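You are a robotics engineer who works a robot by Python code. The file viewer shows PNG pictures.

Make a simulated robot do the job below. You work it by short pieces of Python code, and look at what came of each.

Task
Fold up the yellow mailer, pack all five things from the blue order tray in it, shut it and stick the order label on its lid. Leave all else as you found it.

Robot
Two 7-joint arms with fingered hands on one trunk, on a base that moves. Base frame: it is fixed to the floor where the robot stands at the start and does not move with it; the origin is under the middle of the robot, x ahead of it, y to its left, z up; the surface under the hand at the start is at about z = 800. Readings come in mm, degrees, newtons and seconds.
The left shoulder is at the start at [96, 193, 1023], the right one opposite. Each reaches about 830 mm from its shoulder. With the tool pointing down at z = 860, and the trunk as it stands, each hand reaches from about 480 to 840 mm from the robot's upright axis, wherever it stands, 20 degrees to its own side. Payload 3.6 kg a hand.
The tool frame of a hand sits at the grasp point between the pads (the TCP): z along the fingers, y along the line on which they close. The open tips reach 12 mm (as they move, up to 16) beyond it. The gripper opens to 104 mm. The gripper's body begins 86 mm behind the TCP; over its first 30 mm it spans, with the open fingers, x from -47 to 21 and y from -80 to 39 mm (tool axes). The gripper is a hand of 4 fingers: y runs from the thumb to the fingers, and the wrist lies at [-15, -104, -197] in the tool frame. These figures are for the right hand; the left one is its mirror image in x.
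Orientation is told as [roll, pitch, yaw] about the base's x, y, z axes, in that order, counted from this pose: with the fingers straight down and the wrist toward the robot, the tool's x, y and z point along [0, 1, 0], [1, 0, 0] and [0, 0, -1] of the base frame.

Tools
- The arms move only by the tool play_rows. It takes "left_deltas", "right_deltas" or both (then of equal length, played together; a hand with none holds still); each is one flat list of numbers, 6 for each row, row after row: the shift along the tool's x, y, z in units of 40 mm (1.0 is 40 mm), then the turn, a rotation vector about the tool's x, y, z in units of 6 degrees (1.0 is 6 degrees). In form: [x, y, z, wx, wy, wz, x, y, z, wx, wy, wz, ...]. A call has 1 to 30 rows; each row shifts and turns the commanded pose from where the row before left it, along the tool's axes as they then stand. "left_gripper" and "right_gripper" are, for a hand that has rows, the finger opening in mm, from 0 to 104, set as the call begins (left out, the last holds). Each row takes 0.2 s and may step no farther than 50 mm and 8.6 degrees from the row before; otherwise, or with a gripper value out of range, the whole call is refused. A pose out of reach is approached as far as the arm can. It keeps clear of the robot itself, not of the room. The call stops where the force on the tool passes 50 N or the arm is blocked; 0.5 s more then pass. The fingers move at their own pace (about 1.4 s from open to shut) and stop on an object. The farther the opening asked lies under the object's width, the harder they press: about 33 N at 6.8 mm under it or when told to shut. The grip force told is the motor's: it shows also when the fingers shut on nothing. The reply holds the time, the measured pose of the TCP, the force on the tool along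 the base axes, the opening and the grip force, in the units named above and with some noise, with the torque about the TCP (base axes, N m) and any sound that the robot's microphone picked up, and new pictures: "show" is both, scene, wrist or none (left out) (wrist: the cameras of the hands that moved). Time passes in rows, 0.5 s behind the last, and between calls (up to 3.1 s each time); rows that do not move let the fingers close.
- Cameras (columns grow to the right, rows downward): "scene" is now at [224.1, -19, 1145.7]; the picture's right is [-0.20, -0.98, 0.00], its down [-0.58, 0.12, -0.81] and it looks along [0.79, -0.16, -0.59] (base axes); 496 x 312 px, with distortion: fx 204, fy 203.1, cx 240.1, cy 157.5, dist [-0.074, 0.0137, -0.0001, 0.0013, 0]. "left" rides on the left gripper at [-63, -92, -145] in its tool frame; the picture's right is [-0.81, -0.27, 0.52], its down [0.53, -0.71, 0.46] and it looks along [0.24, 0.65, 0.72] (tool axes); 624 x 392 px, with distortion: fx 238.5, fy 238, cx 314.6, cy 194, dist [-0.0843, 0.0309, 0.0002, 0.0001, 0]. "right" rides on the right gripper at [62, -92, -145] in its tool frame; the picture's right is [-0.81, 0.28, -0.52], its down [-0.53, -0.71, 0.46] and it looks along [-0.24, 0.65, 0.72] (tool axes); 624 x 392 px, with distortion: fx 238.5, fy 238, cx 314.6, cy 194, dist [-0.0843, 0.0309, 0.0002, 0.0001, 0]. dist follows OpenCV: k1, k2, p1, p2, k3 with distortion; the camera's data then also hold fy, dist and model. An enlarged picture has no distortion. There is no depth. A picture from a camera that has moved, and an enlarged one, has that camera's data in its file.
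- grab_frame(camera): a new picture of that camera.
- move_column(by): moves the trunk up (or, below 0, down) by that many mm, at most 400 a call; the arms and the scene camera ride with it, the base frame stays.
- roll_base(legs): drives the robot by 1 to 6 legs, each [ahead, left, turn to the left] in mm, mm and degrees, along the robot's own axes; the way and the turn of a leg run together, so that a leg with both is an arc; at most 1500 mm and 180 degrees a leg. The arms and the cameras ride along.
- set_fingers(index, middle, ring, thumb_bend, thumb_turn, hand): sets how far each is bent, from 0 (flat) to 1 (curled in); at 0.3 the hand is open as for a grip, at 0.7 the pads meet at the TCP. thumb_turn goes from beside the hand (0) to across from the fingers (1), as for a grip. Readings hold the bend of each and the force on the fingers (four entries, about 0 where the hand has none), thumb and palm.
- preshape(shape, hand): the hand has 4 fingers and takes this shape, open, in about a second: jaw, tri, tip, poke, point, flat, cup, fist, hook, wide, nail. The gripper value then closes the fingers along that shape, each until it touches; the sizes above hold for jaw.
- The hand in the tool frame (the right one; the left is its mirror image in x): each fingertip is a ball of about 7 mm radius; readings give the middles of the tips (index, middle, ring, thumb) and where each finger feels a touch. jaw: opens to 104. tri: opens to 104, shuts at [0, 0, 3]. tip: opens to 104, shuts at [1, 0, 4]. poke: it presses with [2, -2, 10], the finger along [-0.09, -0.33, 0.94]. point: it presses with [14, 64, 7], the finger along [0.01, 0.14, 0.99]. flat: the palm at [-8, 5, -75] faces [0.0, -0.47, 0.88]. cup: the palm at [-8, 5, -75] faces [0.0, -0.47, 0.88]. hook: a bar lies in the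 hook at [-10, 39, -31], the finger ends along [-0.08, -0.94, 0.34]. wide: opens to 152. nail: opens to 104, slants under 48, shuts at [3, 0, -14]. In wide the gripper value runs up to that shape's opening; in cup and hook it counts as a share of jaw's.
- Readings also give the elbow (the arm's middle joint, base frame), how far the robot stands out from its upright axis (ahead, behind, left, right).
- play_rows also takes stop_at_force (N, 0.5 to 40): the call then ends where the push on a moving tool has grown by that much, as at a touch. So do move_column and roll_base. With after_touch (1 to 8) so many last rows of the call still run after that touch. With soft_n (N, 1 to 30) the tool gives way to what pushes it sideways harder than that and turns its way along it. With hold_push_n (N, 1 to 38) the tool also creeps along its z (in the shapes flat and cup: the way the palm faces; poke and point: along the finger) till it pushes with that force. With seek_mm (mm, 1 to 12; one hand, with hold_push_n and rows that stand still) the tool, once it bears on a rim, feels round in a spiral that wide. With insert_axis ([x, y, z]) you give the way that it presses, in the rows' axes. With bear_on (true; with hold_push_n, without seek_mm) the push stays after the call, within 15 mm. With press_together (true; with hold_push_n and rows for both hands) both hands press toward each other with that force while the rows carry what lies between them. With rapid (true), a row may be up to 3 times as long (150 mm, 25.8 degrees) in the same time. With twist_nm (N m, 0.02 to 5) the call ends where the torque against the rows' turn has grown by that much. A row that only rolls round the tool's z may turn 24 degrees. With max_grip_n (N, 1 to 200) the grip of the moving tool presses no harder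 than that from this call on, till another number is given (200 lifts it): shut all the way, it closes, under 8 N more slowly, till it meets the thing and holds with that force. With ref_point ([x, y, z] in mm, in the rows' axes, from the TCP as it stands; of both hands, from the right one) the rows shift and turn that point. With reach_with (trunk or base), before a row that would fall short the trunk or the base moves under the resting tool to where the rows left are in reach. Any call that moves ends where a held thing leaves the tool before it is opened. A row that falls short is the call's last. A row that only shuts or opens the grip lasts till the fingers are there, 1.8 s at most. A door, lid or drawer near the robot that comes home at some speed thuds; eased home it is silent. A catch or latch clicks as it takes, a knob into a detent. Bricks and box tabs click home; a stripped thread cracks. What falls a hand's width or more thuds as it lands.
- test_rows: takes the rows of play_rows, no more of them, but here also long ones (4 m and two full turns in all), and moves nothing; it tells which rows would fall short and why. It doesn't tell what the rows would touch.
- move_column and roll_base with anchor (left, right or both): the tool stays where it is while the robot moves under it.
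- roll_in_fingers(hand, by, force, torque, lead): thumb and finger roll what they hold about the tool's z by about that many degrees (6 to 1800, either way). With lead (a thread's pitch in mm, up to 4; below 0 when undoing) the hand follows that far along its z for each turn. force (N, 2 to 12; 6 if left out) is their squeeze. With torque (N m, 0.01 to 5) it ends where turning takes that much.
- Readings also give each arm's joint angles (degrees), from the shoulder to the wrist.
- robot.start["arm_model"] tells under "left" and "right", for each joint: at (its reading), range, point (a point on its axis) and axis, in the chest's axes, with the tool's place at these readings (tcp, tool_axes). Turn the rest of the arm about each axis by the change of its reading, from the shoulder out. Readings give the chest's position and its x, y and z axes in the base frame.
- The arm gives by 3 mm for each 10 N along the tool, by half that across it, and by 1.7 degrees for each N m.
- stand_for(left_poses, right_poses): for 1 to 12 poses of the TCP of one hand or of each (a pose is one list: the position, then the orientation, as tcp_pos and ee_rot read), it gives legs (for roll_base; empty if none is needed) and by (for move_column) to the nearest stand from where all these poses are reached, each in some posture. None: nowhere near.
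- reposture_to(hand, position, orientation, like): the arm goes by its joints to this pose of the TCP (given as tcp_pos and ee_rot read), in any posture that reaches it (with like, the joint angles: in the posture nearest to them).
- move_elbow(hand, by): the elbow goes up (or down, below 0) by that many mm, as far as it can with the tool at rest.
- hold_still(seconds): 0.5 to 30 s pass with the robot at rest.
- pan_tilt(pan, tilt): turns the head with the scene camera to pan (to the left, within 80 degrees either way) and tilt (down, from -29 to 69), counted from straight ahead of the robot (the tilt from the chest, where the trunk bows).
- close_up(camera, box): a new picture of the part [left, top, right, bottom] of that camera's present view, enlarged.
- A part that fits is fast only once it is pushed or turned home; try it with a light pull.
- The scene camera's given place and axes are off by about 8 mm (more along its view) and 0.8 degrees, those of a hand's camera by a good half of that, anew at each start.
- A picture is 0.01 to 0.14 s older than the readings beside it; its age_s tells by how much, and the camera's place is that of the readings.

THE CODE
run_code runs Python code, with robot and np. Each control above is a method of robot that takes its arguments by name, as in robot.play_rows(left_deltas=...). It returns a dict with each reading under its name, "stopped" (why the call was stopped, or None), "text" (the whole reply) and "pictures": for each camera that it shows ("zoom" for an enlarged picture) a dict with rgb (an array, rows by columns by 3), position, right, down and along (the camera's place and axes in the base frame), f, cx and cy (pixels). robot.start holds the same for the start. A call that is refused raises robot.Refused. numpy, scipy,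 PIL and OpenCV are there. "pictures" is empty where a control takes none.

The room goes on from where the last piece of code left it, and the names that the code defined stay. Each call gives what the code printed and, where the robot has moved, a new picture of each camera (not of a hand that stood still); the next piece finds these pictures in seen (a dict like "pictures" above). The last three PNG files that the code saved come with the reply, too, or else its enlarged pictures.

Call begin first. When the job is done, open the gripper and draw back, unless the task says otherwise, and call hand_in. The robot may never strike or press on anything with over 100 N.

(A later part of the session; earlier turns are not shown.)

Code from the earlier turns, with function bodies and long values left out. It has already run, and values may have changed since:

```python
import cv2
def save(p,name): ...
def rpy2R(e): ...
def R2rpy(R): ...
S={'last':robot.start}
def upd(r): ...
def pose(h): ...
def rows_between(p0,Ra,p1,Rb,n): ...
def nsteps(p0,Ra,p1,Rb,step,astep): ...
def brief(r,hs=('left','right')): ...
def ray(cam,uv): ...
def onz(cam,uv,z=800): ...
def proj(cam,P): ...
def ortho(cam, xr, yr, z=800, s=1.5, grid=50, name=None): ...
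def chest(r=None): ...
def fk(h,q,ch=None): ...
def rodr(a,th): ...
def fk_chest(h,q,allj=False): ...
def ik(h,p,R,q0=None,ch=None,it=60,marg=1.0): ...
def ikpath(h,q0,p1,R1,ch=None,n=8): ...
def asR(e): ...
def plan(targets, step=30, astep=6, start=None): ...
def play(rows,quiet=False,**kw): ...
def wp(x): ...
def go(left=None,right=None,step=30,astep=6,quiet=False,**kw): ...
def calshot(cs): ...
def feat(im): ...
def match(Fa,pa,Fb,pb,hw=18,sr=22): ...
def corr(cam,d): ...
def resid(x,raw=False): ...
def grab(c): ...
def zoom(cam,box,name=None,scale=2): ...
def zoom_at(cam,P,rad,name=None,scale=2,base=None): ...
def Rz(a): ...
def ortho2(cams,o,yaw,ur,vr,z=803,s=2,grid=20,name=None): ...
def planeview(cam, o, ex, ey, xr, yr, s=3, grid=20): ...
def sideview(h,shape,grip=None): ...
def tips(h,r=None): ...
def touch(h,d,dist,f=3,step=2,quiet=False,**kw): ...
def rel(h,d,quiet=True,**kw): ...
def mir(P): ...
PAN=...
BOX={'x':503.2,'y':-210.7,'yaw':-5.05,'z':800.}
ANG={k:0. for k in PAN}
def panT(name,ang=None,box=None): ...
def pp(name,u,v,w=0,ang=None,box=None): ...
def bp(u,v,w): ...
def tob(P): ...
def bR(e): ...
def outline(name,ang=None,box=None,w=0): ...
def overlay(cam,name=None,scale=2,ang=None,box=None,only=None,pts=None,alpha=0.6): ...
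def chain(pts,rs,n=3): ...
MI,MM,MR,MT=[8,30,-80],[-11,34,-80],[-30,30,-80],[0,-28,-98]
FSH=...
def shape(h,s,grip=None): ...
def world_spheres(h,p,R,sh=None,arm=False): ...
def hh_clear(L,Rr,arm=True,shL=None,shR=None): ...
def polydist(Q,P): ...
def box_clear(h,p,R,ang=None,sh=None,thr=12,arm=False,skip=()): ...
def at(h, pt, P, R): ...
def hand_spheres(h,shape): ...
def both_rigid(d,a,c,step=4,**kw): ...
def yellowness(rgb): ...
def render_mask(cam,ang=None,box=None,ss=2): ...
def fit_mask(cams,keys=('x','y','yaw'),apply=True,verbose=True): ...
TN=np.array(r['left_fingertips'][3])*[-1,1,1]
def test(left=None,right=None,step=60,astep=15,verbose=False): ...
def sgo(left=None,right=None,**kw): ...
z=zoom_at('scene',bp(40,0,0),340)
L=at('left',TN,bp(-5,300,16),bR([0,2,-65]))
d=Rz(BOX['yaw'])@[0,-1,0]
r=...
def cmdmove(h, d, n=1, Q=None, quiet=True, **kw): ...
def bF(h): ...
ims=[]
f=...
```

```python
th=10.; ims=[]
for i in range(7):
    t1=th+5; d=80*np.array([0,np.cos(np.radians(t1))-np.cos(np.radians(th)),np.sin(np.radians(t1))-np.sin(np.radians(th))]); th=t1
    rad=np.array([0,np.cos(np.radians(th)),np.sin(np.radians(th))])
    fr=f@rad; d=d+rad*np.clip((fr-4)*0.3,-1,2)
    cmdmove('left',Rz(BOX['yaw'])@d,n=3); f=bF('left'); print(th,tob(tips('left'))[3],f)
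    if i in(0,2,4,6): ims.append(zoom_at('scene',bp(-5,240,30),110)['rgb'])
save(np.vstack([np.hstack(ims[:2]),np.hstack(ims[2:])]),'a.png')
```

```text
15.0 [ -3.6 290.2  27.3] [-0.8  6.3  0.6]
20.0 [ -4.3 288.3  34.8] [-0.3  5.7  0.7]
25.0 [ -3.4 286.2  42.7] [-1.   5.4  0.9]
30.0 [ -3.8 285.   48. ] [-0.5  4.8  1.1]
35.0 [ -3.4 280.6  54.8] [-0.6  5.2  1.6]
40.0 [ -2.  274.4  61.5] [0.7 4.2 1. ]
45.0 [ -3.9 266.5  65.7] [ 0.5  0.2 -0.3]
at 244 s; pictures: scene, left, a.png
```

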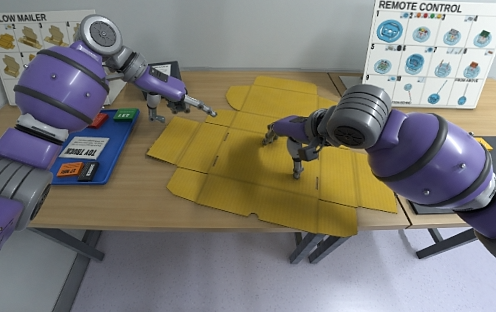

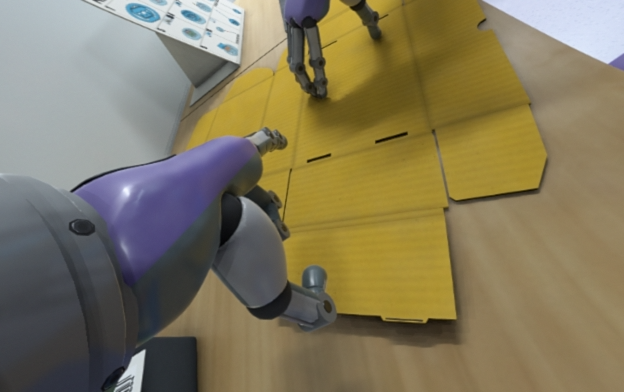

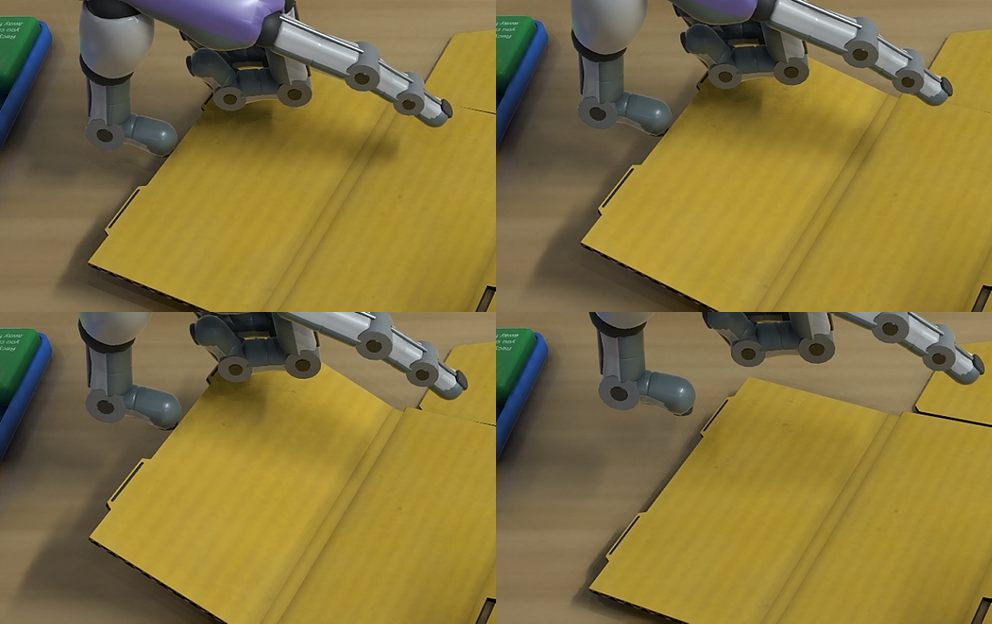

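```python
cams=[zoom_at('scene',bp(0,200,10),170),grab('left'),grab('right')]
fit_mask(cams,keys=('x','y','yaw','sideL','innerL'))
overlay(cams[0],'a.png'); overlay(cams[1],'b.png')
zoom_at('right',bp(0,220,10),130,'c.png');
```

```text
{'x': 510.3, 'y': -208.4, 'yaw': -12.1, 'sideL': 0.8, 'innerL': 6.4} cost 2984
at 249 s; pictures: a.png, b.png, c.png
```

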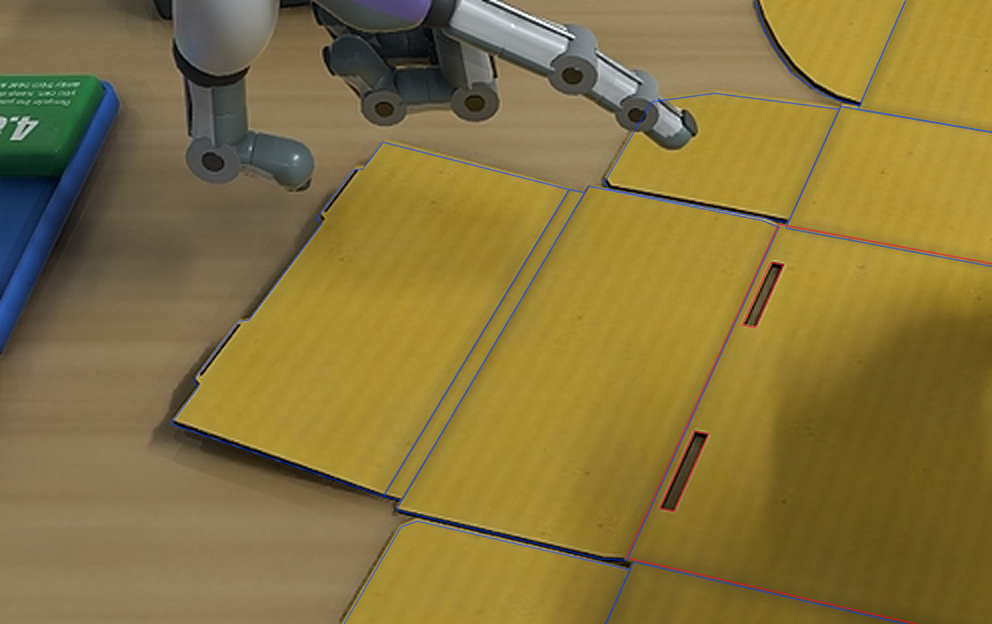

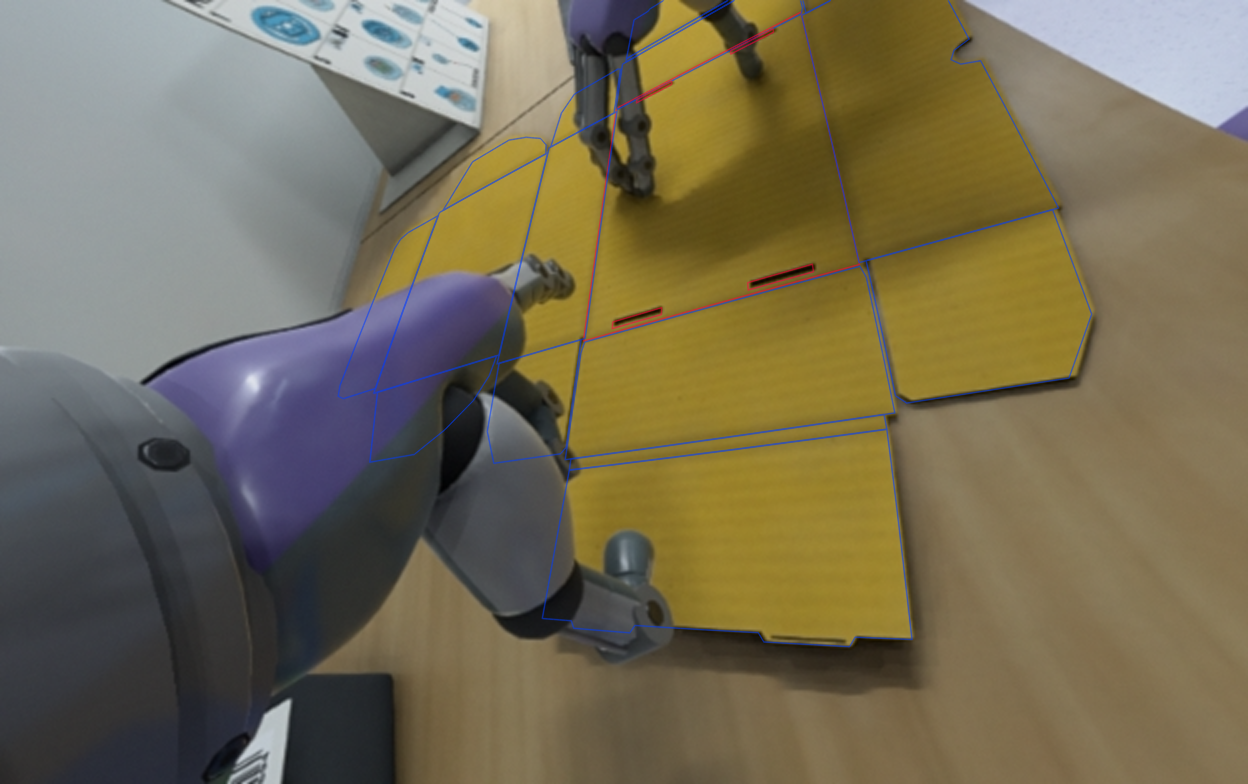

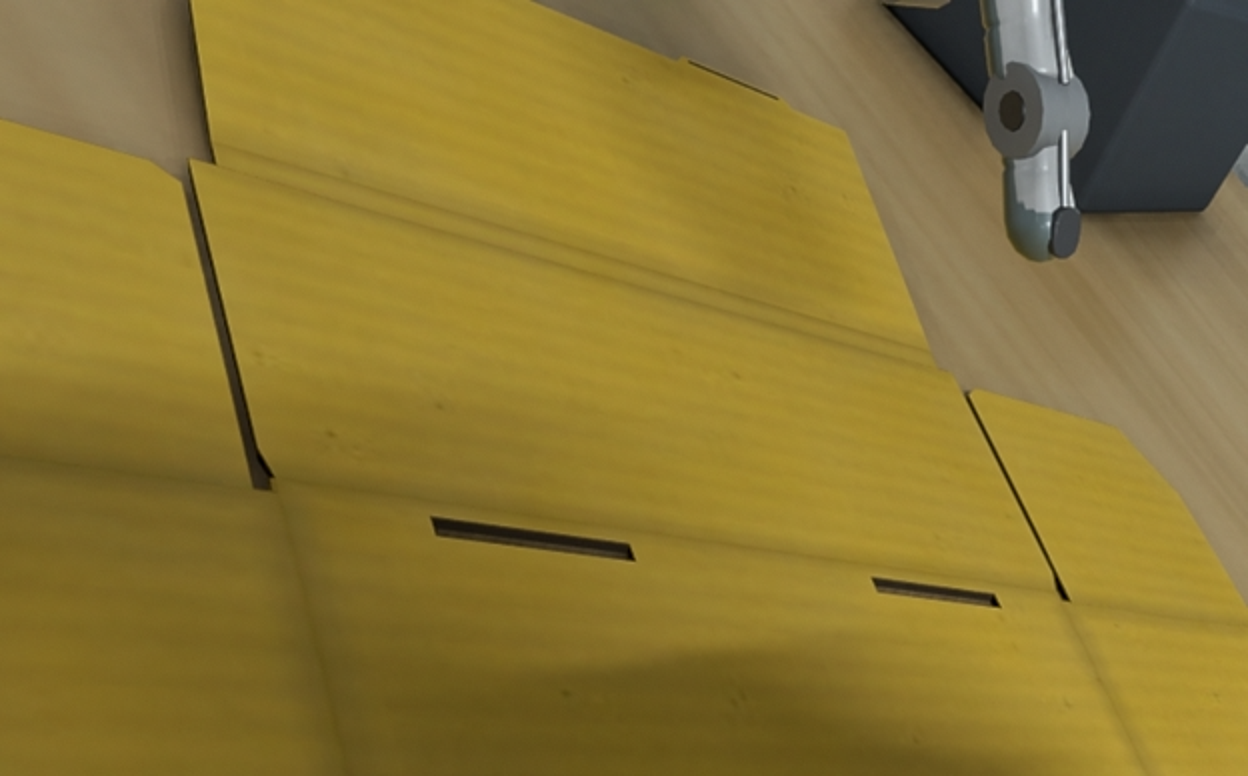

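```python
print(tob([395,-440,800]))
go(left=(pose('left')[0]+[-20,0,60],None),right=(pose('right')[0]+[0,0,70],None),quiet=True)
shape('left','poke'); shape('right','poke'); POKE=[2,1,3]
print(S['last']['left_fingertips'][0],S['last']['right_fingertips'][0])
Rr=at('right',POKE,[398,-440,822],[0,5,20]); L=at('left',POKE,bp(95,245,22),[0,5,-20])
print(hh_clear(L,Rr))
sgo(left=[(L[0]+[0,0,60],L[1]),L],right=[(Rr[0]+[0,0,60],Rr[1]),Rr],quiet=True)
touch('right',[0,0,-1],16,f=3,step=1,quiet=True)
r=upd(robot.play_rows(right_deltas=[0]*30,hold_push_n=10,bear_on=True)); brief(r,['right'])
sgo(left=at('left',POKE,bp(95,245,10.5),[0,5,-20]),step=3); print(tob(tips('left'))[0])
```

```text
[ -64.2 -250.6    0. ]
[-2.6, -1.2, 2.8] [2.0, 3.5, 3.8]
(395.5, 'cam', 'index')
t=262.9 stopped=None
 right p=[398.8, -443.3, 814.6] rot=[0.1, 4.5, 20.1] F=[1.8, 2.0, 7.7] w=0.1 g=0.0
  right joints allow a turn about the tool's z of: [30.0, -210.0]
t=263.9 stopped=None
 left p=[654.2, 14.8, 812.1] rot=[-0.2, 4.8, -20.3] F=[-0.2, -0.6, -1.4] w=0.0 g=0.0
  left joints allow a turn about the tool's z of: [50.0, -100.0]
[ 92.1 246.    9.4]
at 264 s; pictures: scene, right, left
```

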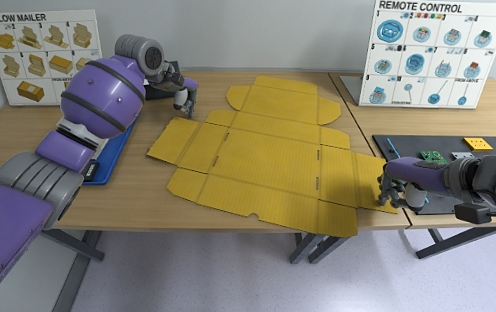

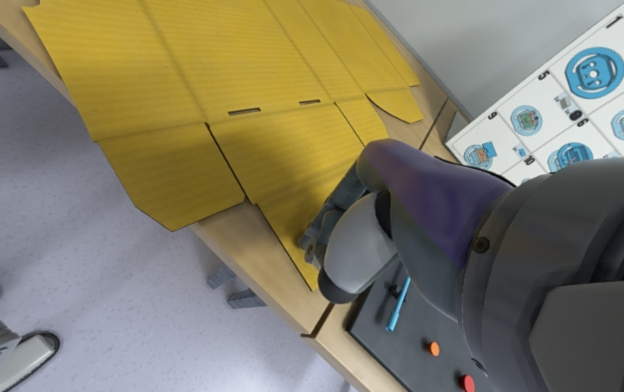

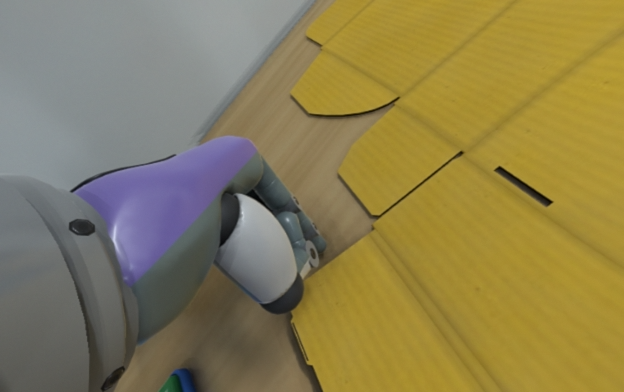

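```python
c=tips('right')[0]; p,R=pose('left'); p[2]=812.5
for a0,a1 in ((0,8),(8,15.8)):
    W=[(Rz(a)@(p-c)+c,R) for a in np.linspace(a0,a1,4)[1:]]
    sgo(left=W,step=4,stop_at_force=8)
    BOX['x'],BOX['y']=(Rz(a1-a0)@(bp(0,0,0)-c)+c)[:2]; BOX['yaw']+=a1-a0
    z=zoom_at('scene',bp(40,0,0),400); fit_mask([z])
overlay(z,'a.png');
```

```text
t=268.6 stopped=None
 left p=[589.7, 45.9, 813.9] rot=[-0.2, 4.7, -20.3] F=[0.6, -0.3, 0.3] w=0.0 g=0.0
  left joints allow a turn about the tool's z of: [90.0, -70.0]
{'x': 485.6, 'y': -198.7, 'yaw': -6.1} cost 230
t=272.9 stopped=None
 left p=[521.7, 67.3, 813.6] rot=[-0.2, 4.7, -20.3] F=[-0.9, -0.2, 0.9] w=0.0 g=0.2
  left joints allow a turn about the tool's z of: [180.0, -150.0]
{'x': 447.5, 'y': -192.2, 'yaw': 0.7} cost 212
at 273 s; pictures: scene, left, a.png
```

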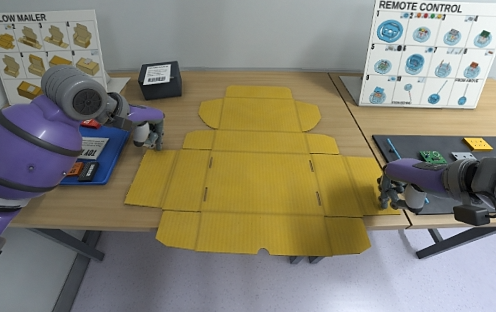

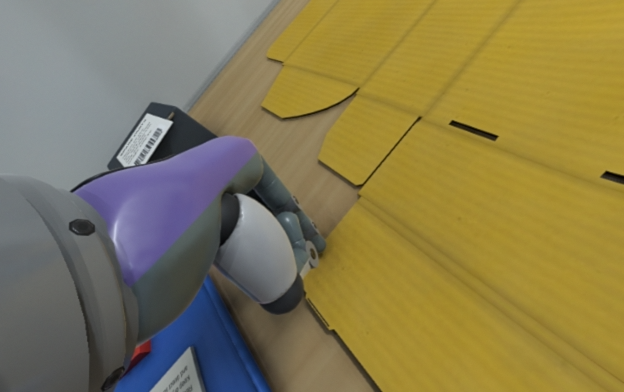

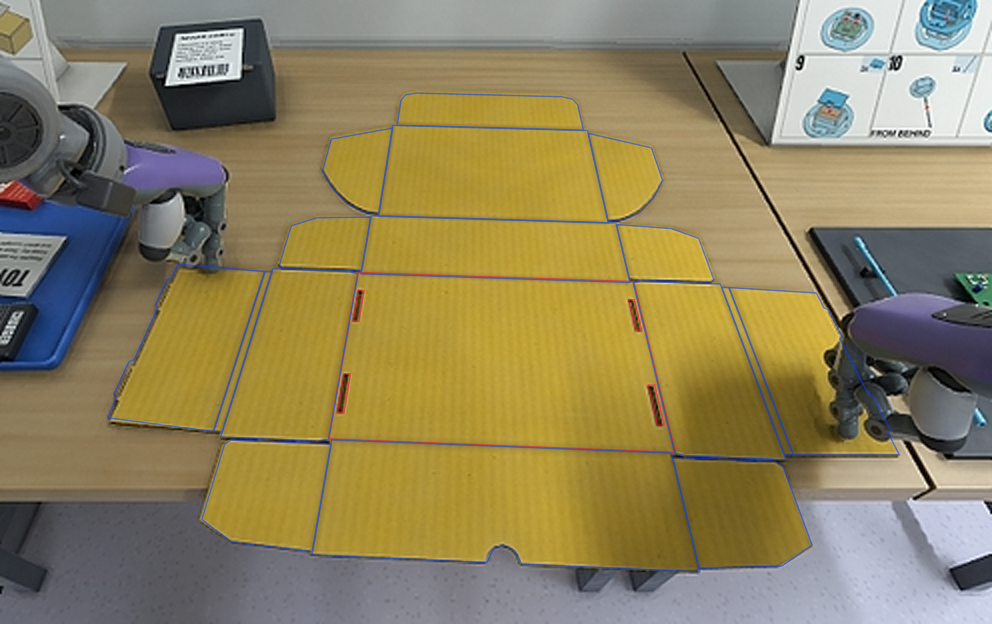

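```python
go(left=(pose('left')[0]+[8,0,5],None),quiet=True)
go(left=(pose('left')[0]+[0,0,100],None),right=(pose('right')[0]+[0,0,110],None),quiet=True)
shape('left','hook'); shape('right','jaw'); r=upd(robot.hold_still(seconds=1)); print(r['left_fingertips'],r['left_bend'])
FSH['hook']=[[MI,[9,62,-45],[9,53,-22],[8,36,-15]],[MM,[-11,68,-44],[-10,58,-17],[-10,40,-7]],[MR,[-30,58,-45],[-29,50,-22],[-29,33,-14]],[MT,[32,6,-70],[45,36,-52],[49,51,-43]]]
HK=np.array(r['left_fingertips'][1])*[-1,1,1]
L=at('left',HK,bp(402,60,9),bR([0,0,-10])); Rr=(bp(235,-60,12),bR([0,-1.5,55]))
print(hh_clear(L,Rr),box_clear('left',*L,thr=15))
print(robot.stand_for(left_poses=[[*L[0],*R2rpy(L[1])]],right_poses=[[*Rr[0],*R2rpy(Rr[1])]])['text'])
print(r['stands out'])
```

```text
[[-8.2, 33.2, -17.0], [10.2, 36.8, -12.0], [27.7, 31.1, -15.7], [-49.3, 48.9, -42.3]] [0.59, 0.53, 0.58, 0.75, 0.13]
(33.0, 'cam', 'palm') [('tuck', 'indextip', 5), ('tuck', 'middletip', 7), ('tuck', 'ringtip', 7), ('table', 'middletip', -3)]
legs: [[150.0, -75.0, 0.0]]
by: -100.0
[630.0, 282.0, 469.0, 571.0]
at 279 s; pictures: scene, right, left
```

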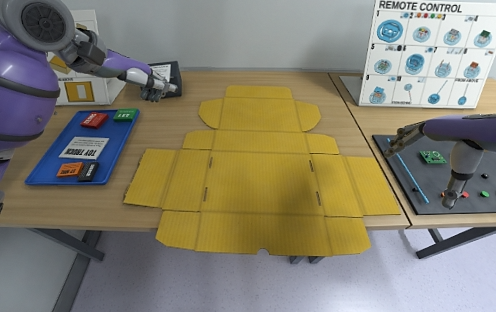

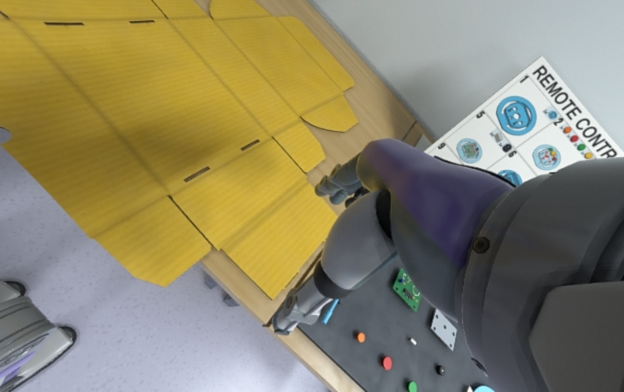

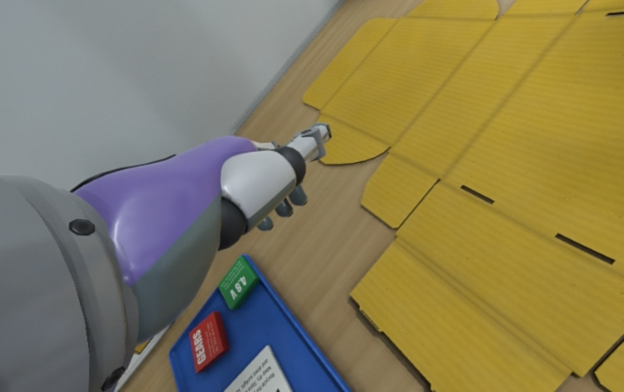

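```python
go(left=(pose('left')[0]+[-60,0,40],None),right=(pose('right')[0]+[0,0,40],None),quiet=True)
shape('right','flat')
r=upd(robot.roll_base(legs=[[75,-25,-2]])); print(r['robot x, y, heading'],r['chest position'])
upd(robot.pan_tilt(pan=0,tilt=52))
z=zoom_at('scene',bp(60,0,0),400); fit_mask([z]); overlay(z,'a.png')
MID=[-11,105,-19]
L=at('left',HK,bp(402,55,9),bR([0,-3,-8])); Rr=at('right',MID,bp(240,-10,10),bR([0,-8,40]))
print(hh_clear(L,Rr),box_clear('left',*L,thr=15),box_clear('right',*Rr,thr=15))
print(test(left=[(L[0]+[0,0,60],L[1]),L],right=[(Rr[0]+[0,0,60],Rr[1]),Rr]))
```

```text
[71.1, -192.7, 1.1] [138.2, -188.4, 1094.0]
{'x': 446.7, 'y': -191.9, 'yaw': 0.7} cost 274
(84.9, 'cam', 'middle') [('tuck', 'indextip', 5), ('tuck', 'middletip', 7), ('tuck', 'ringtip', 6), ('table', 'middletip', -3)] [('lid', 'index', 8), ('lid', 'indextip', 2), ('lid', 'middle', 4), ('lid', 'middletip', -6), ('lid', 'ring', 5), ('lid', 'ringtip', -5), ('table', 'middletip', -4)]
True
at 285 s; pictures: scene, right, left, a.png
```

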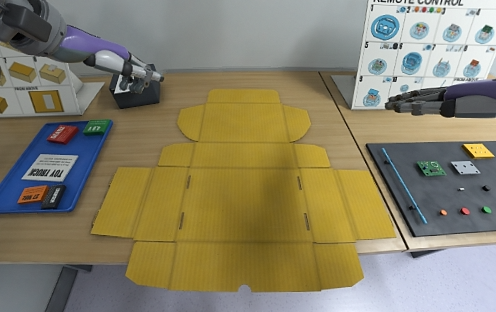

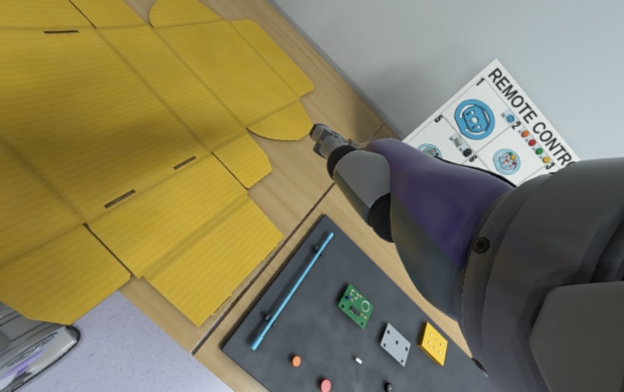

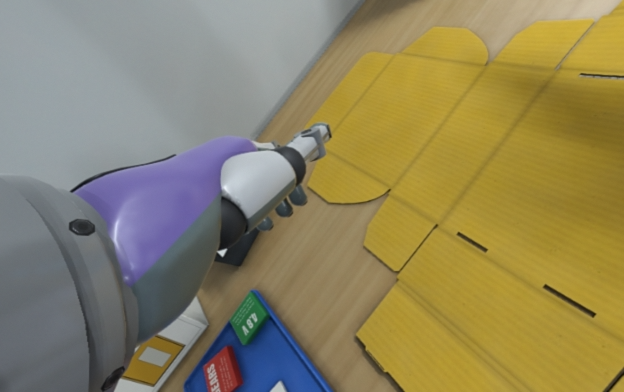

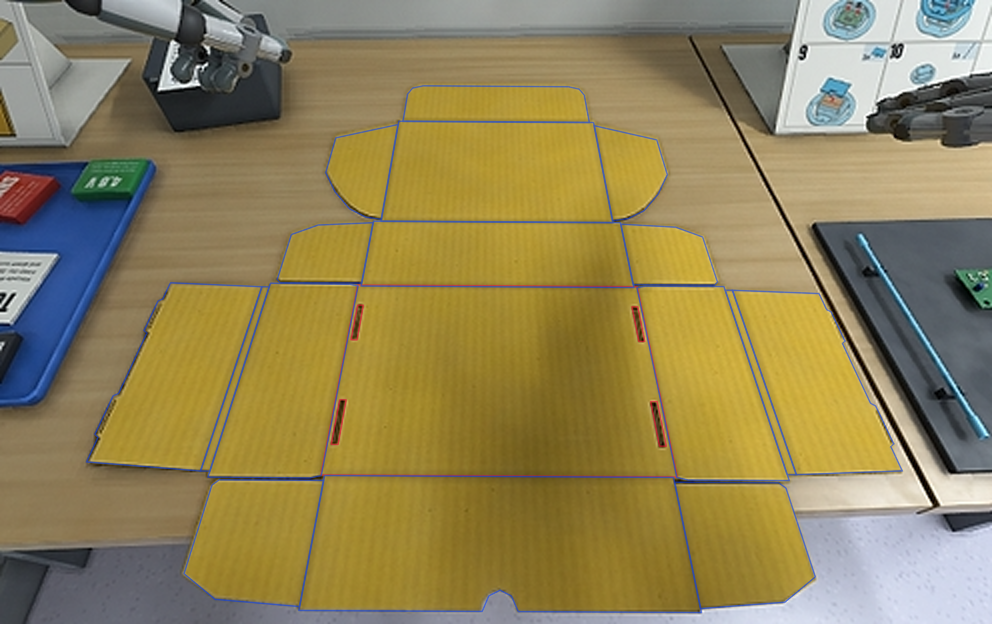

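```python
L=at('left',HK,bp(403,35,18),bR([0,-3,-6])); Rr=at('right',MID,bp(50,20,20),bR([0,-6,62]))
print(hh_clear(L,Rr))
sgo(right=[(Rr[0]+[0,0,80],Rr[1]),Rr],step=20,quiet=True)
touch('right',[0,0,-1],18,f=3,step=1,quiet=True)
r=upd(robot.play_rows(right_deltas=[0]*48,hold_push_n=18,bear_on=True)); brief(r,['right']); print(r['right_finger forces'],tob(tips('right')))
sgo(left=[(L[0]+[-60,0,100],L[1]),(L[0]+[0,0,50],L[1]),L],step=20,quiet=True)
touch('left',[0,0,-1],16,f=2,step=1); print(tob(tips('left')))
cmdmove('left',[0,0,0.5])
touch('left',Rz(BOX['yaw'])@[-1,0,0],18,f=4,step=1); f=bF('left'); print(tob(tips('left')),f,S['last']['left_finger forces'])
zoom_at('left',tips('left')[1],60,'a.png',1.5); zoom_at('right',tips('left')[1],80,'b.png',1.5);
```

```text
(151.6, 'forearm', 'middle')
right hand would fall short: row 3, 4, 5 (row 3: joint 4 at its end (1 is at the shoulder); short by 37.0 mm and 7.0 degrees; another posture of the arm reaches the last pose; with reach_with the robot looks for a place from which the rows are in reach)
right 
Traceback (most recent call last):
  File "code37", line 4, in <module>
    sgo(right=[(Rr[0]+[0,0,80],Rr[1]),Rr],step=20,quiet=True)
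    ~~~^^^^^^^^^^^^^^^^^^^^^^^^^^^^^^^^^^^^^^^^^^^^^^^^^^^^^^
  File "code28", line 14, in sgo
    assert test(left=left,right=right),'out of reach'
           ~~~~^^^^^^^^^^^^^^^^^^^^^^^
AssertionError: out of reach
at 285 s; pictures: scene
```

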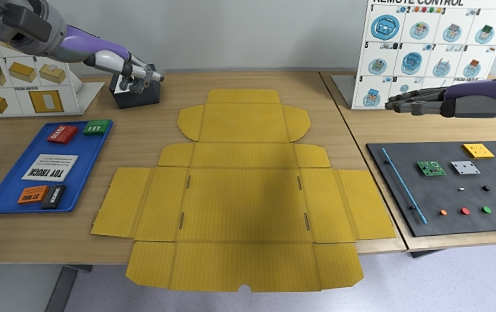

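```python
def sw(h,p,R):
    _,_,pts,_=fk(h,S['last'][h+'_joint angles']); w=np.array(p)+asR(R)@[-15 if h=='right' else 15,-104,-197]; return round(float(np.linalg.norm(w-pts[1])))
for q4 in (2,20,60,100,130,144):
    q=np.array(S['last']['right_joint angles']); q[3]=q4; _,_,pts,_=fk('right',q); print(q4,np.linalg.norm(pts[5]-pts[1]).round())
for yaw in (62,75,88):
    for pit in (-6,5):
        Rr=at('right',MID,bp(55,20,20),bR([0,pit,yaw])); print(yaw,pit,sw('right',*Rr),test(right=[(Rr[0]+[0,0,60],Rr[1]),Rr]))
```

```text
2 601.0
20 601.0
60 549.0
100 431.0
130 307.0
144 242.0
right hand would fall short: row 3, 4 (row 3: joint 4 at its end (1 is at the shoulder); short by 26.0 mm and 4.0 degrees; another posture of the arm reaches the last pose; with reach_with the robot looks for a place from which the rows are in reach)
right 
62 -6 266 False
62 5 270 True
75 -6 311 True
75 5 308 True
88 -6 359 True
88 5 350 True
at 285 s; pictures: scene
```

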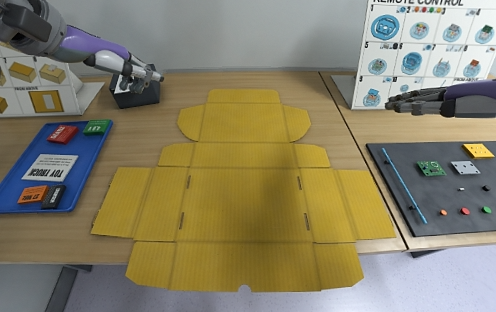

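```python
Rr=at('right',MID,bp(30,20,20),bR([0,-6,75])); print(hh_clear(L,Rr),box_clear('right',*Rr,ang={'back':112,'lid':10,'tuck':30},thr=25,arm=True))
sgo(right=[(Rr[0]+[0,0,60],Rr[1]),Rr],step=20,quiet=True)
touch('right',[0,0,-1],18,f=3,step=1,quiet=True)
r=upd(robot.play_rows(right_deltas=[0]*48,hold_push_n=18,bear_on=True)); brief(r,['right']); print(r['right_finger forces'],tob(tips('right')))
sgo(left=[(L[0]+[-60,0,100],L[1]),(L[0]+[0,0,50],L[1]),L],step=20,quiet=True)
touch('left',[0,0,-1],16,f=2,step=1); print(tob(tips('left')))
cmdmove('left',[0,0,0.5])
touch('left',Rz(BOX['yaw'])@[-1,0,0],18,f=4,step=1); f=bF('left'); print(tob(tips('left')),f,S['last']['left_finger forces'])
zoom_at('left',tips('left')[1],60,'a.png',1.5); zoom_at('scene',tips('left')[1],100,'b.png',1.5);
```

```text
(159.6, 'forearm', 'ring') [('base', 'index', 19), ('base', 'indextip', 12), ('base', 'middle', 15), ('base', 'middletip', 4), ('base', 'ring', 16), ('base', 'ringtip', 6), ('back', 'ring', 13), ('back', 'ringtip', 18), ('back', 'palm', 12), ('lid', 'middle', 25), ('lid', 'ring', 10), ('lid', 'palm', 1), ('lid', 'wrist', 7), ('dustR', 'palm', -2), ('dustR', 'wrist', -29), ('table', 'middletip', 7)]
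t=295.4 stopped=None
 right p=[441.9, -268.7, 767.1] rot=[-0.4, -9.1, 75.5] F=[1.3, 4.4, 15.8] w=0.1 g=0.1
  right joints allow a turn about the tool's z of: [40.0, -240.0]
[4.2, 8.6, 3.9, 0.1, 0.0, 0.0] [[  6.1  15.3   8.2]
 [ 32.   20.    8.7]
 [ 51.3   5.    7.6]
 [-32.  -18.8  22.4]]
t=303.2 stopped=stopped in row 13 (left hand): the force on the tool changed by as much as was asked; the commanded pose now lies on the row's line, as far along as the tool got
 left p=[811.2, -156.9, 794.4] rot=[0.2, -3.1, -5.3] F=[1.0, 0.2, 0.7] w=40.0 g=0.1
  left joints allow a turn about the tool's z of: [40.0, -40.0] | stopped in row 13 (left hand): the force on the tool changed by as much as was asked; the commanded pose now lies on the row's line, as far along as the tool got
[[396.1  18.6  13.1]
 [402.   35.7   5.6]
 [397.8  54.6  11.9]
 [406.  -23.8  39.1]]
t=307.3 stopped=stopped in row 16 (left hand): the force on the tool changed by as much as was asked; the commanded pose now lies on the row's line, as far along as the tool got
 left p=[800.8, -159.1, 795.6] rot=[0.4, -3.3, -5.4] F=[4.4, -0.8, 1.3] w=40.0 g=0.1
  left joints allow a turn about the tool's z of: [40.0, -40.0] | stopped in row 16 (left hand): the force on the tool changed by as much as was asked; the commanded pose now lies on the row's line, as far along as the tool got
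[[385.9  16.7  14.6]
 [393.8  33.7   8.2]
 [387.7  52.6  13.5]
 [395.6 -25.9  40.5]] [ 5.4 -1.1  1.2] [0.0, 6.8, 0.0, 0.1, 0.0, 0.0]
at 308 s; pictures: scene, right, left, a.png, b.png
```

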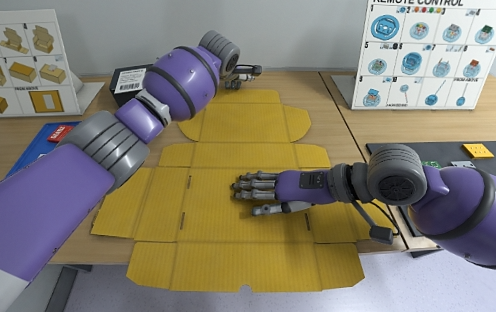

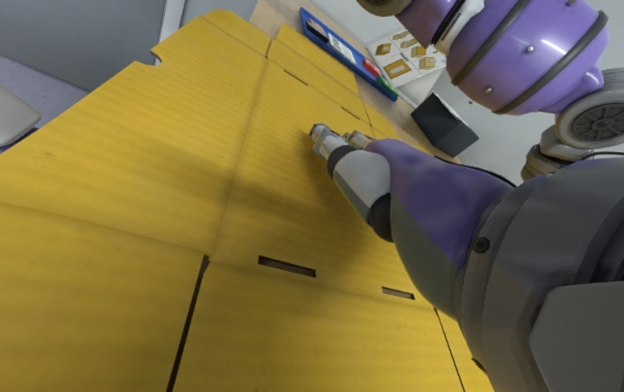

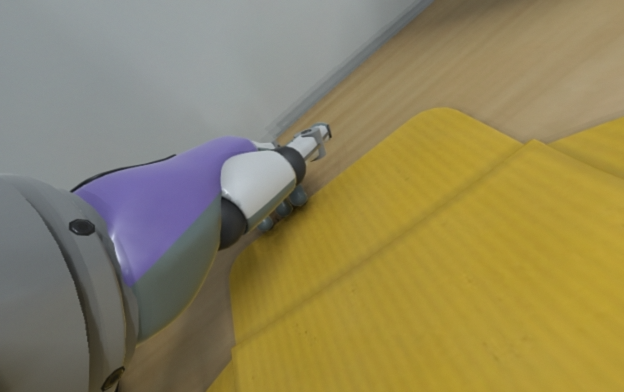

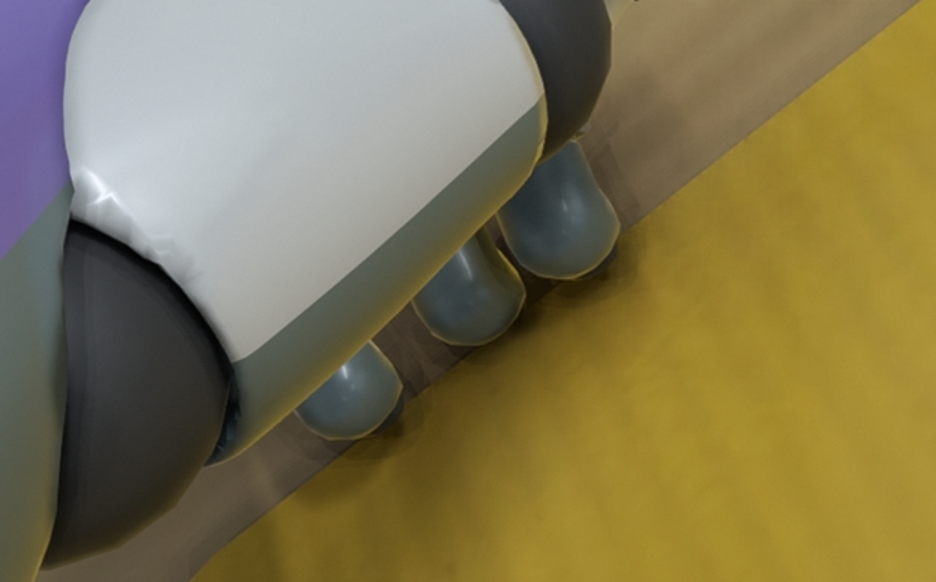

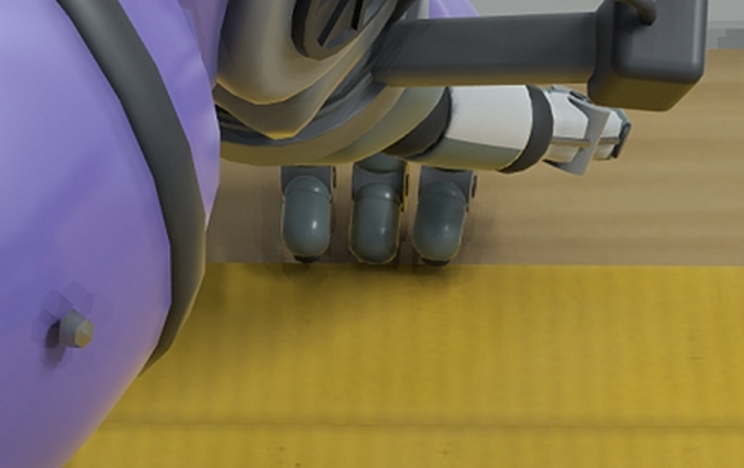

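```python
def swing(h,c,axis,deg,frac=1.0,pt=None,astep=3,extra=(0,0,0),quiet=True,**kw):
    # carry point pt (default TCP) round the axis through c; the hand turns by frac of the angle
    p,R=pose(h); pt=p if pt is None else np.array(pt,float); loc=R.T@(pt-p); n=int(np.ceil(abs(deg)/astep)); rows=[]; cur=(p,R); axis=np.array(axis,float)
    for i in range(1,n+1):
        a=np.radians(deg*i/n); P=rodr(axis,a)@(pt-c)+c+np.array(extra)*i/n; Ri=rodr(axis,a*frac)@R; nxt=(P-Ri@loc,Ri)
        rows+=rows_between(*cur,*nxt,nsteps(*cur,*nxt,45,8)); cur=nxt
    return play({h:rows},quiet=quiet,**kw)
def bdir(*v): return Rz(BOX['yaw'])@np.array(v,float)
cmdmove('left',bdir(-0.7,0,0.5))
for k in range(2):
    swing('left',bp(318,0,1.35),bdir(0,-1,0),18,frac=0.7,pt=tips('left')[1]+bdir(-4,0,-6.5))
    f=bF('left'); print(tob(tips('left'))[1],f,S['last']['left_finger forces'],hh_clear(pose('left'),pose('right')))
    zoom_at('right',bp(330,30,20),160,'ab'[k]+'.png',1.5)
```

```text
[390.1  35.4  31.1] [9.  0.5 0.8] [0.1, 9.4, 0.0, 0.0, 0.1, 0.0] (140.6, 'forearm', 'middletip')
[373.4  34.1  50.1] [-0.2  0.  -0.4] [0.0, 0.0, 0.0, 0.1, 0.1, 0.0] (117.4, 'forearm', 'middletip')
at 313 s; pictures: scene, left, a.png, b.png
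```

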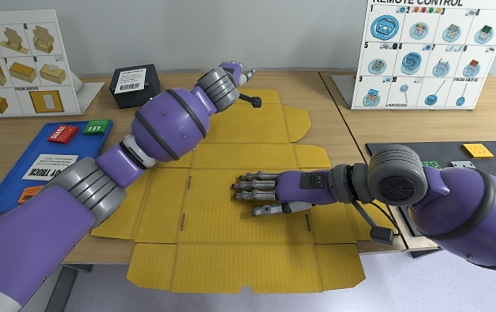

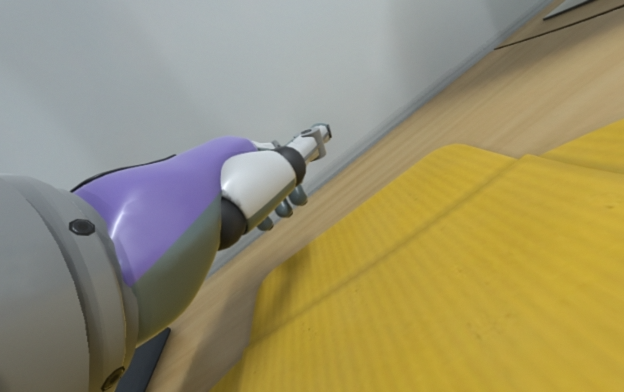

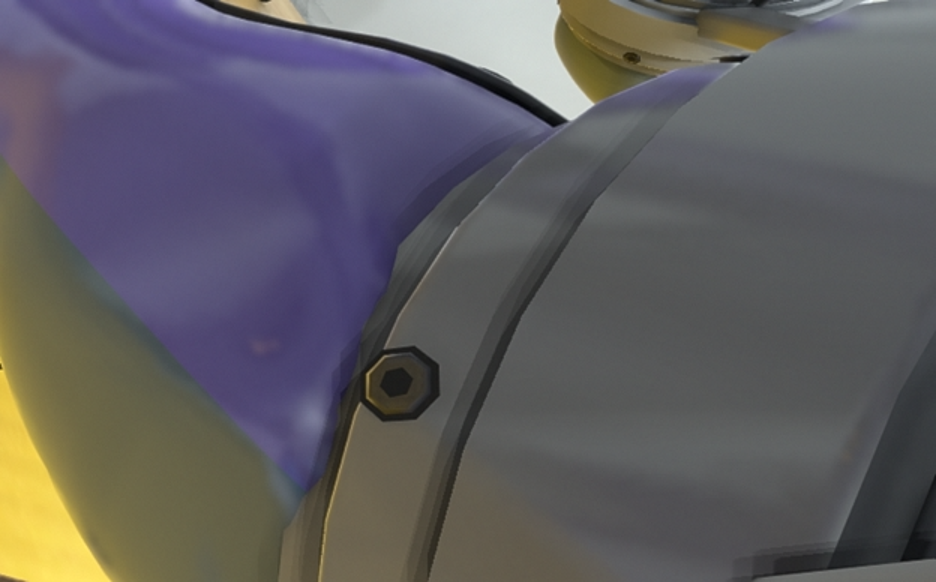

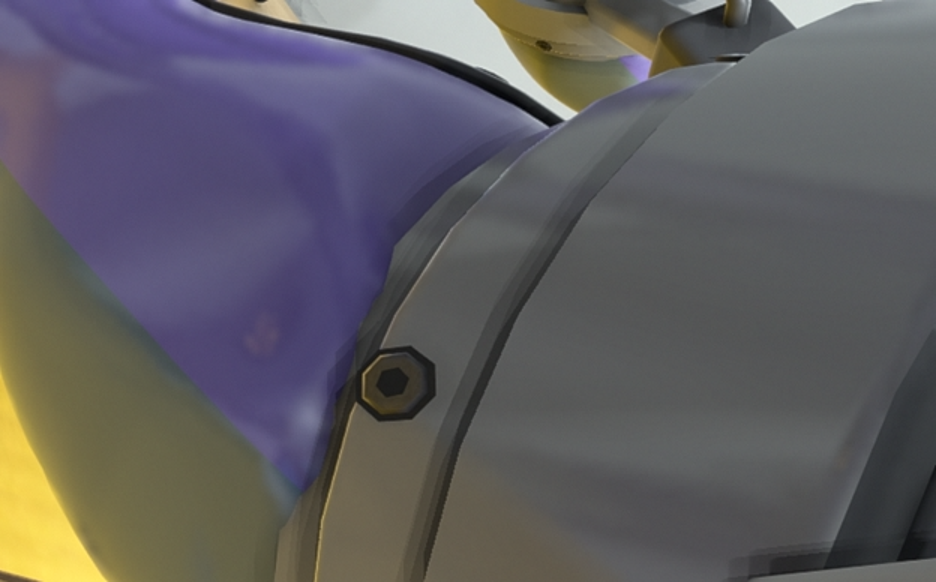

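```python
cams=[grab('scene'),zoom_at('left',bp(330,-50,10),140),zoom_at('scene',bp(330,-90,10),110)]
fit_mask(cams,keys=('x','y','yaw','tuck'))
overlay(cams[1],'a.png',1.5); overlay(cams[2],'b.png');
```

```text
{'x': 370.7, 'y': -132.0, 'yaw': -18.5, 'tuck': 57.4} cost 35553
at 313 s; pictures: a.png, b.png
```

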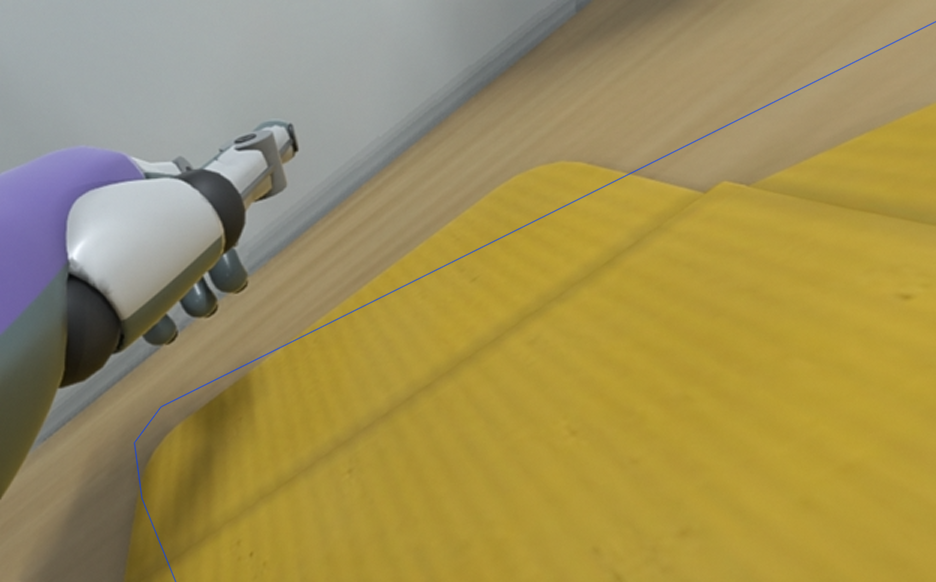

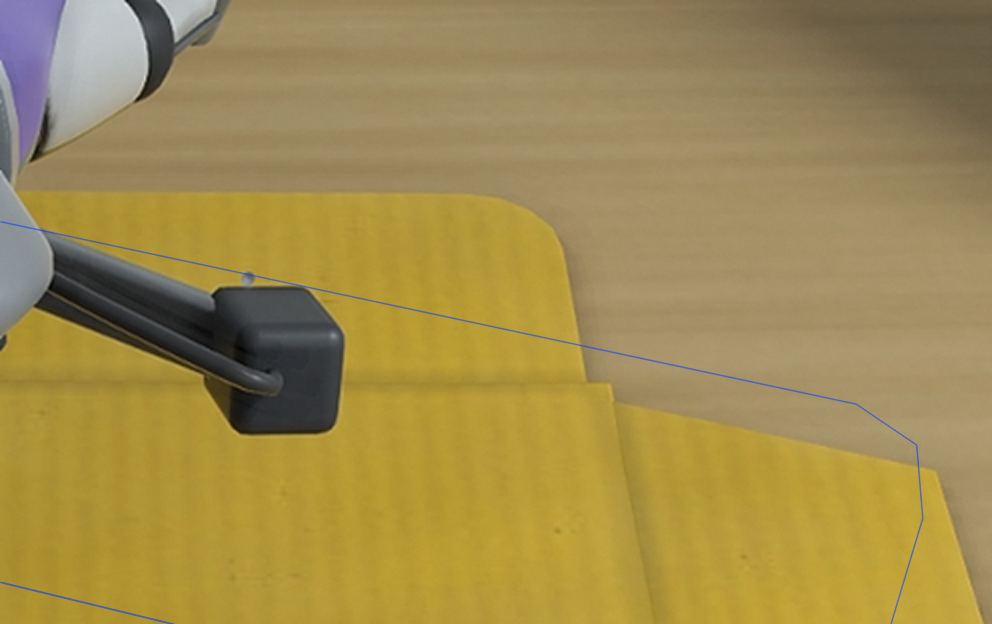

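```python
def clip_poly(C,lim=1.75):
    for n,d0 in (((0,0,1),-8),((-1,0,lim),0),((1,0,lim),0),((0,-1,lim*0.7),0),((0,1,lim*0.7),0)):
        if len(C)==0: return C
        d=C@np.array(n)+d0
        if (d>=0).all(): continue
        out=[]
        for i in range(len(C)):
            j=(i+1)%len(C)
            if d[i]>=0: out.append(C[i])
            if (d[i]>=0)!=(d[j]>=0): out.append(C[i]+(C[j]-C[i])*d[i]/(d[i]-d[j]))
        C=np.array(out).reshape(-1,3)
    return C
def render_mask(cam,ang=None,box=None,ss=2):
    H,W=cam['rgb'].shape[:2]; m=np.zeros((H*ss,W*ss),np.uint8); A=np.stack([cam['right'],cam['down'],cam['along']],1); dist='dist' in cam
    for k in PAN:
        C=clip_poly((outline(k,ang,box)-cam['position'])@A)
        if len(C)<3: continue
        if dist:
            n=C/C[:,2:]; t=np.linspace(0,1,5,endpoint=False)[None,:,None]; C=(n[:,None]*(1-t)+np.roll(n,-1,0)[:,None]*t).reshape(-1,3)
        uv=(proj(cam,C@A.T+cam['position'])+0.5)*ss-0.5; cv2.fillPoly(m,[np.clip(uv*16,-4e5,4e5).astype(np.int32)],255,cv2.LINE_8,4)
    return cv2.resize(m,(W,H),interpolation=cv2.INTER_AREA).astype(np.float32)/255
BOX.update(x=446.7,y=-191.9,yaw=0.7); ANG['tuck']=5
fit_mask(cams,keys=('x','y','yaw','tuck'))
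overlay(cams[1],'a.png',1.5); overlay(cams[2],'b.png');
```

```text
{'x': 445.8, 'y': -194.9, 'yaw': 0.9, 'tuck': 1.4} cost 1288
at 313 s; pictures: a.png, b.png
```

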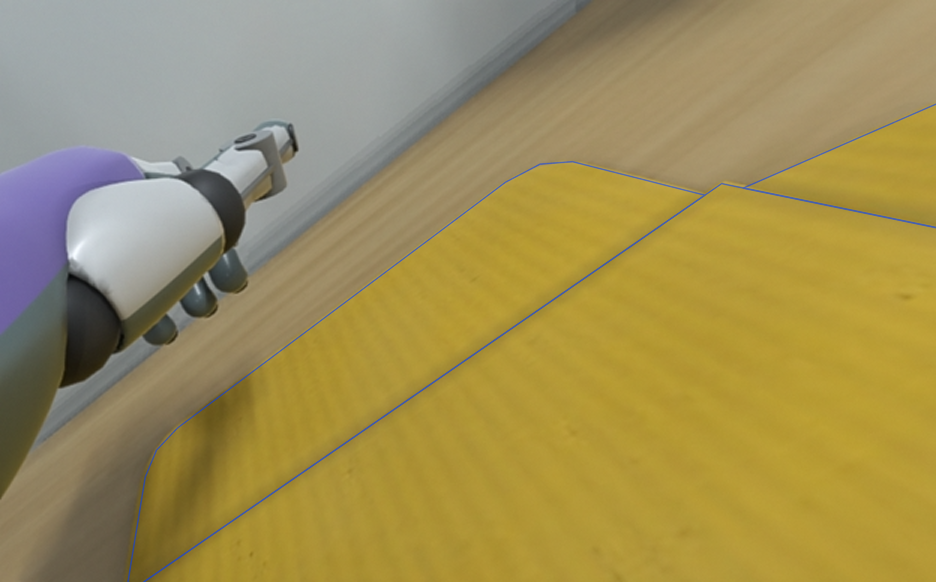

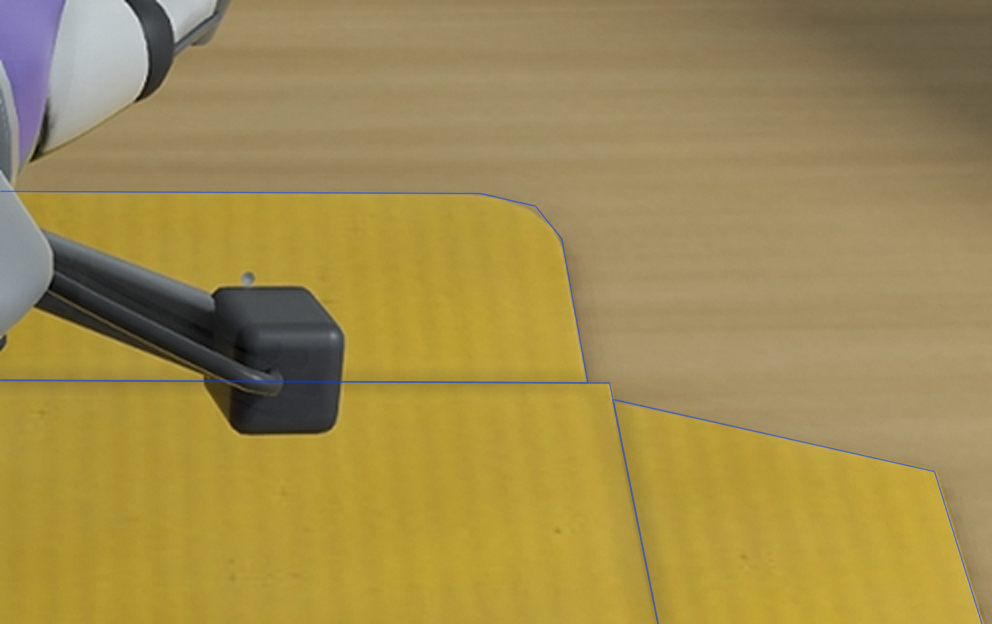

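```python
L=at('left',HK,bp(404,35,45),bR([0,-2,-3])); sgo(left=L,quiet=True)
upd(robot.set_fingers(hand='left',index=0.1,ring=0.1)); r=upd(robot.hold_still(seconds=1)); print(r['left_fingertips'],r['left_bend'])
sgo(left=at('left',HK,bp(402,35,16),bR([0,-2,-3])),step=10,quiet=True)
touch('left',[0,0,-1],16,f=2,step=1,quiet=True); print(tob(tips('left')))
cmdmove('left',[0,0,-0.3])
touch('left',bdir(-1,0,0),18,f=4,step=1,quiet=True); f=bF('left'); print(tob(tips('left'))[1],f,S['last']['left_finger forces'])
cmdmove('left',bdir(-0.3,0,0.5))
swing('left',bp(318,0,1.35),bdir(0,-1,0),17,frac=0.0,pt=tips('left')[1]+bdir(-4,0,-6.5))
f=bF('left'); print(tob(tips('left')),f,S['last']['left_finger forces'])
zoom_at('left',tips('left')[1],70,'a.png',1.5);
```

```text
[[-8.2, 73.5, -6.5], [10.0, 36.5, -10.5], [31.0, 81.2, -11.4], [-49.3, 48.9, -42.3]] [0.22, 0.53, 0.15, 0.75, 0.2]
[[449.2  12.2  10.6]
 [401.5  35.3   6.4]
 [453.3  53.7  11.3]
 [410.1 -24.7  38.6]]
[392.8  34.6   8.8] [2.1 0.  1.7] [0.0, 2.8, 0.1, 0.1, 0.0, 0.0]
[[434.   12.6  31.7]
 [390.7  35.4  27.5]
 [438.   54.1  32.5]
 [395.  -24.4  59.8]] [ 3.9 -0.6 -0.1] [0.1, 3.6, 0.0, 0.0, 0.0, 0.1]
at 327 s; pictures: scene, left, a.png
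```

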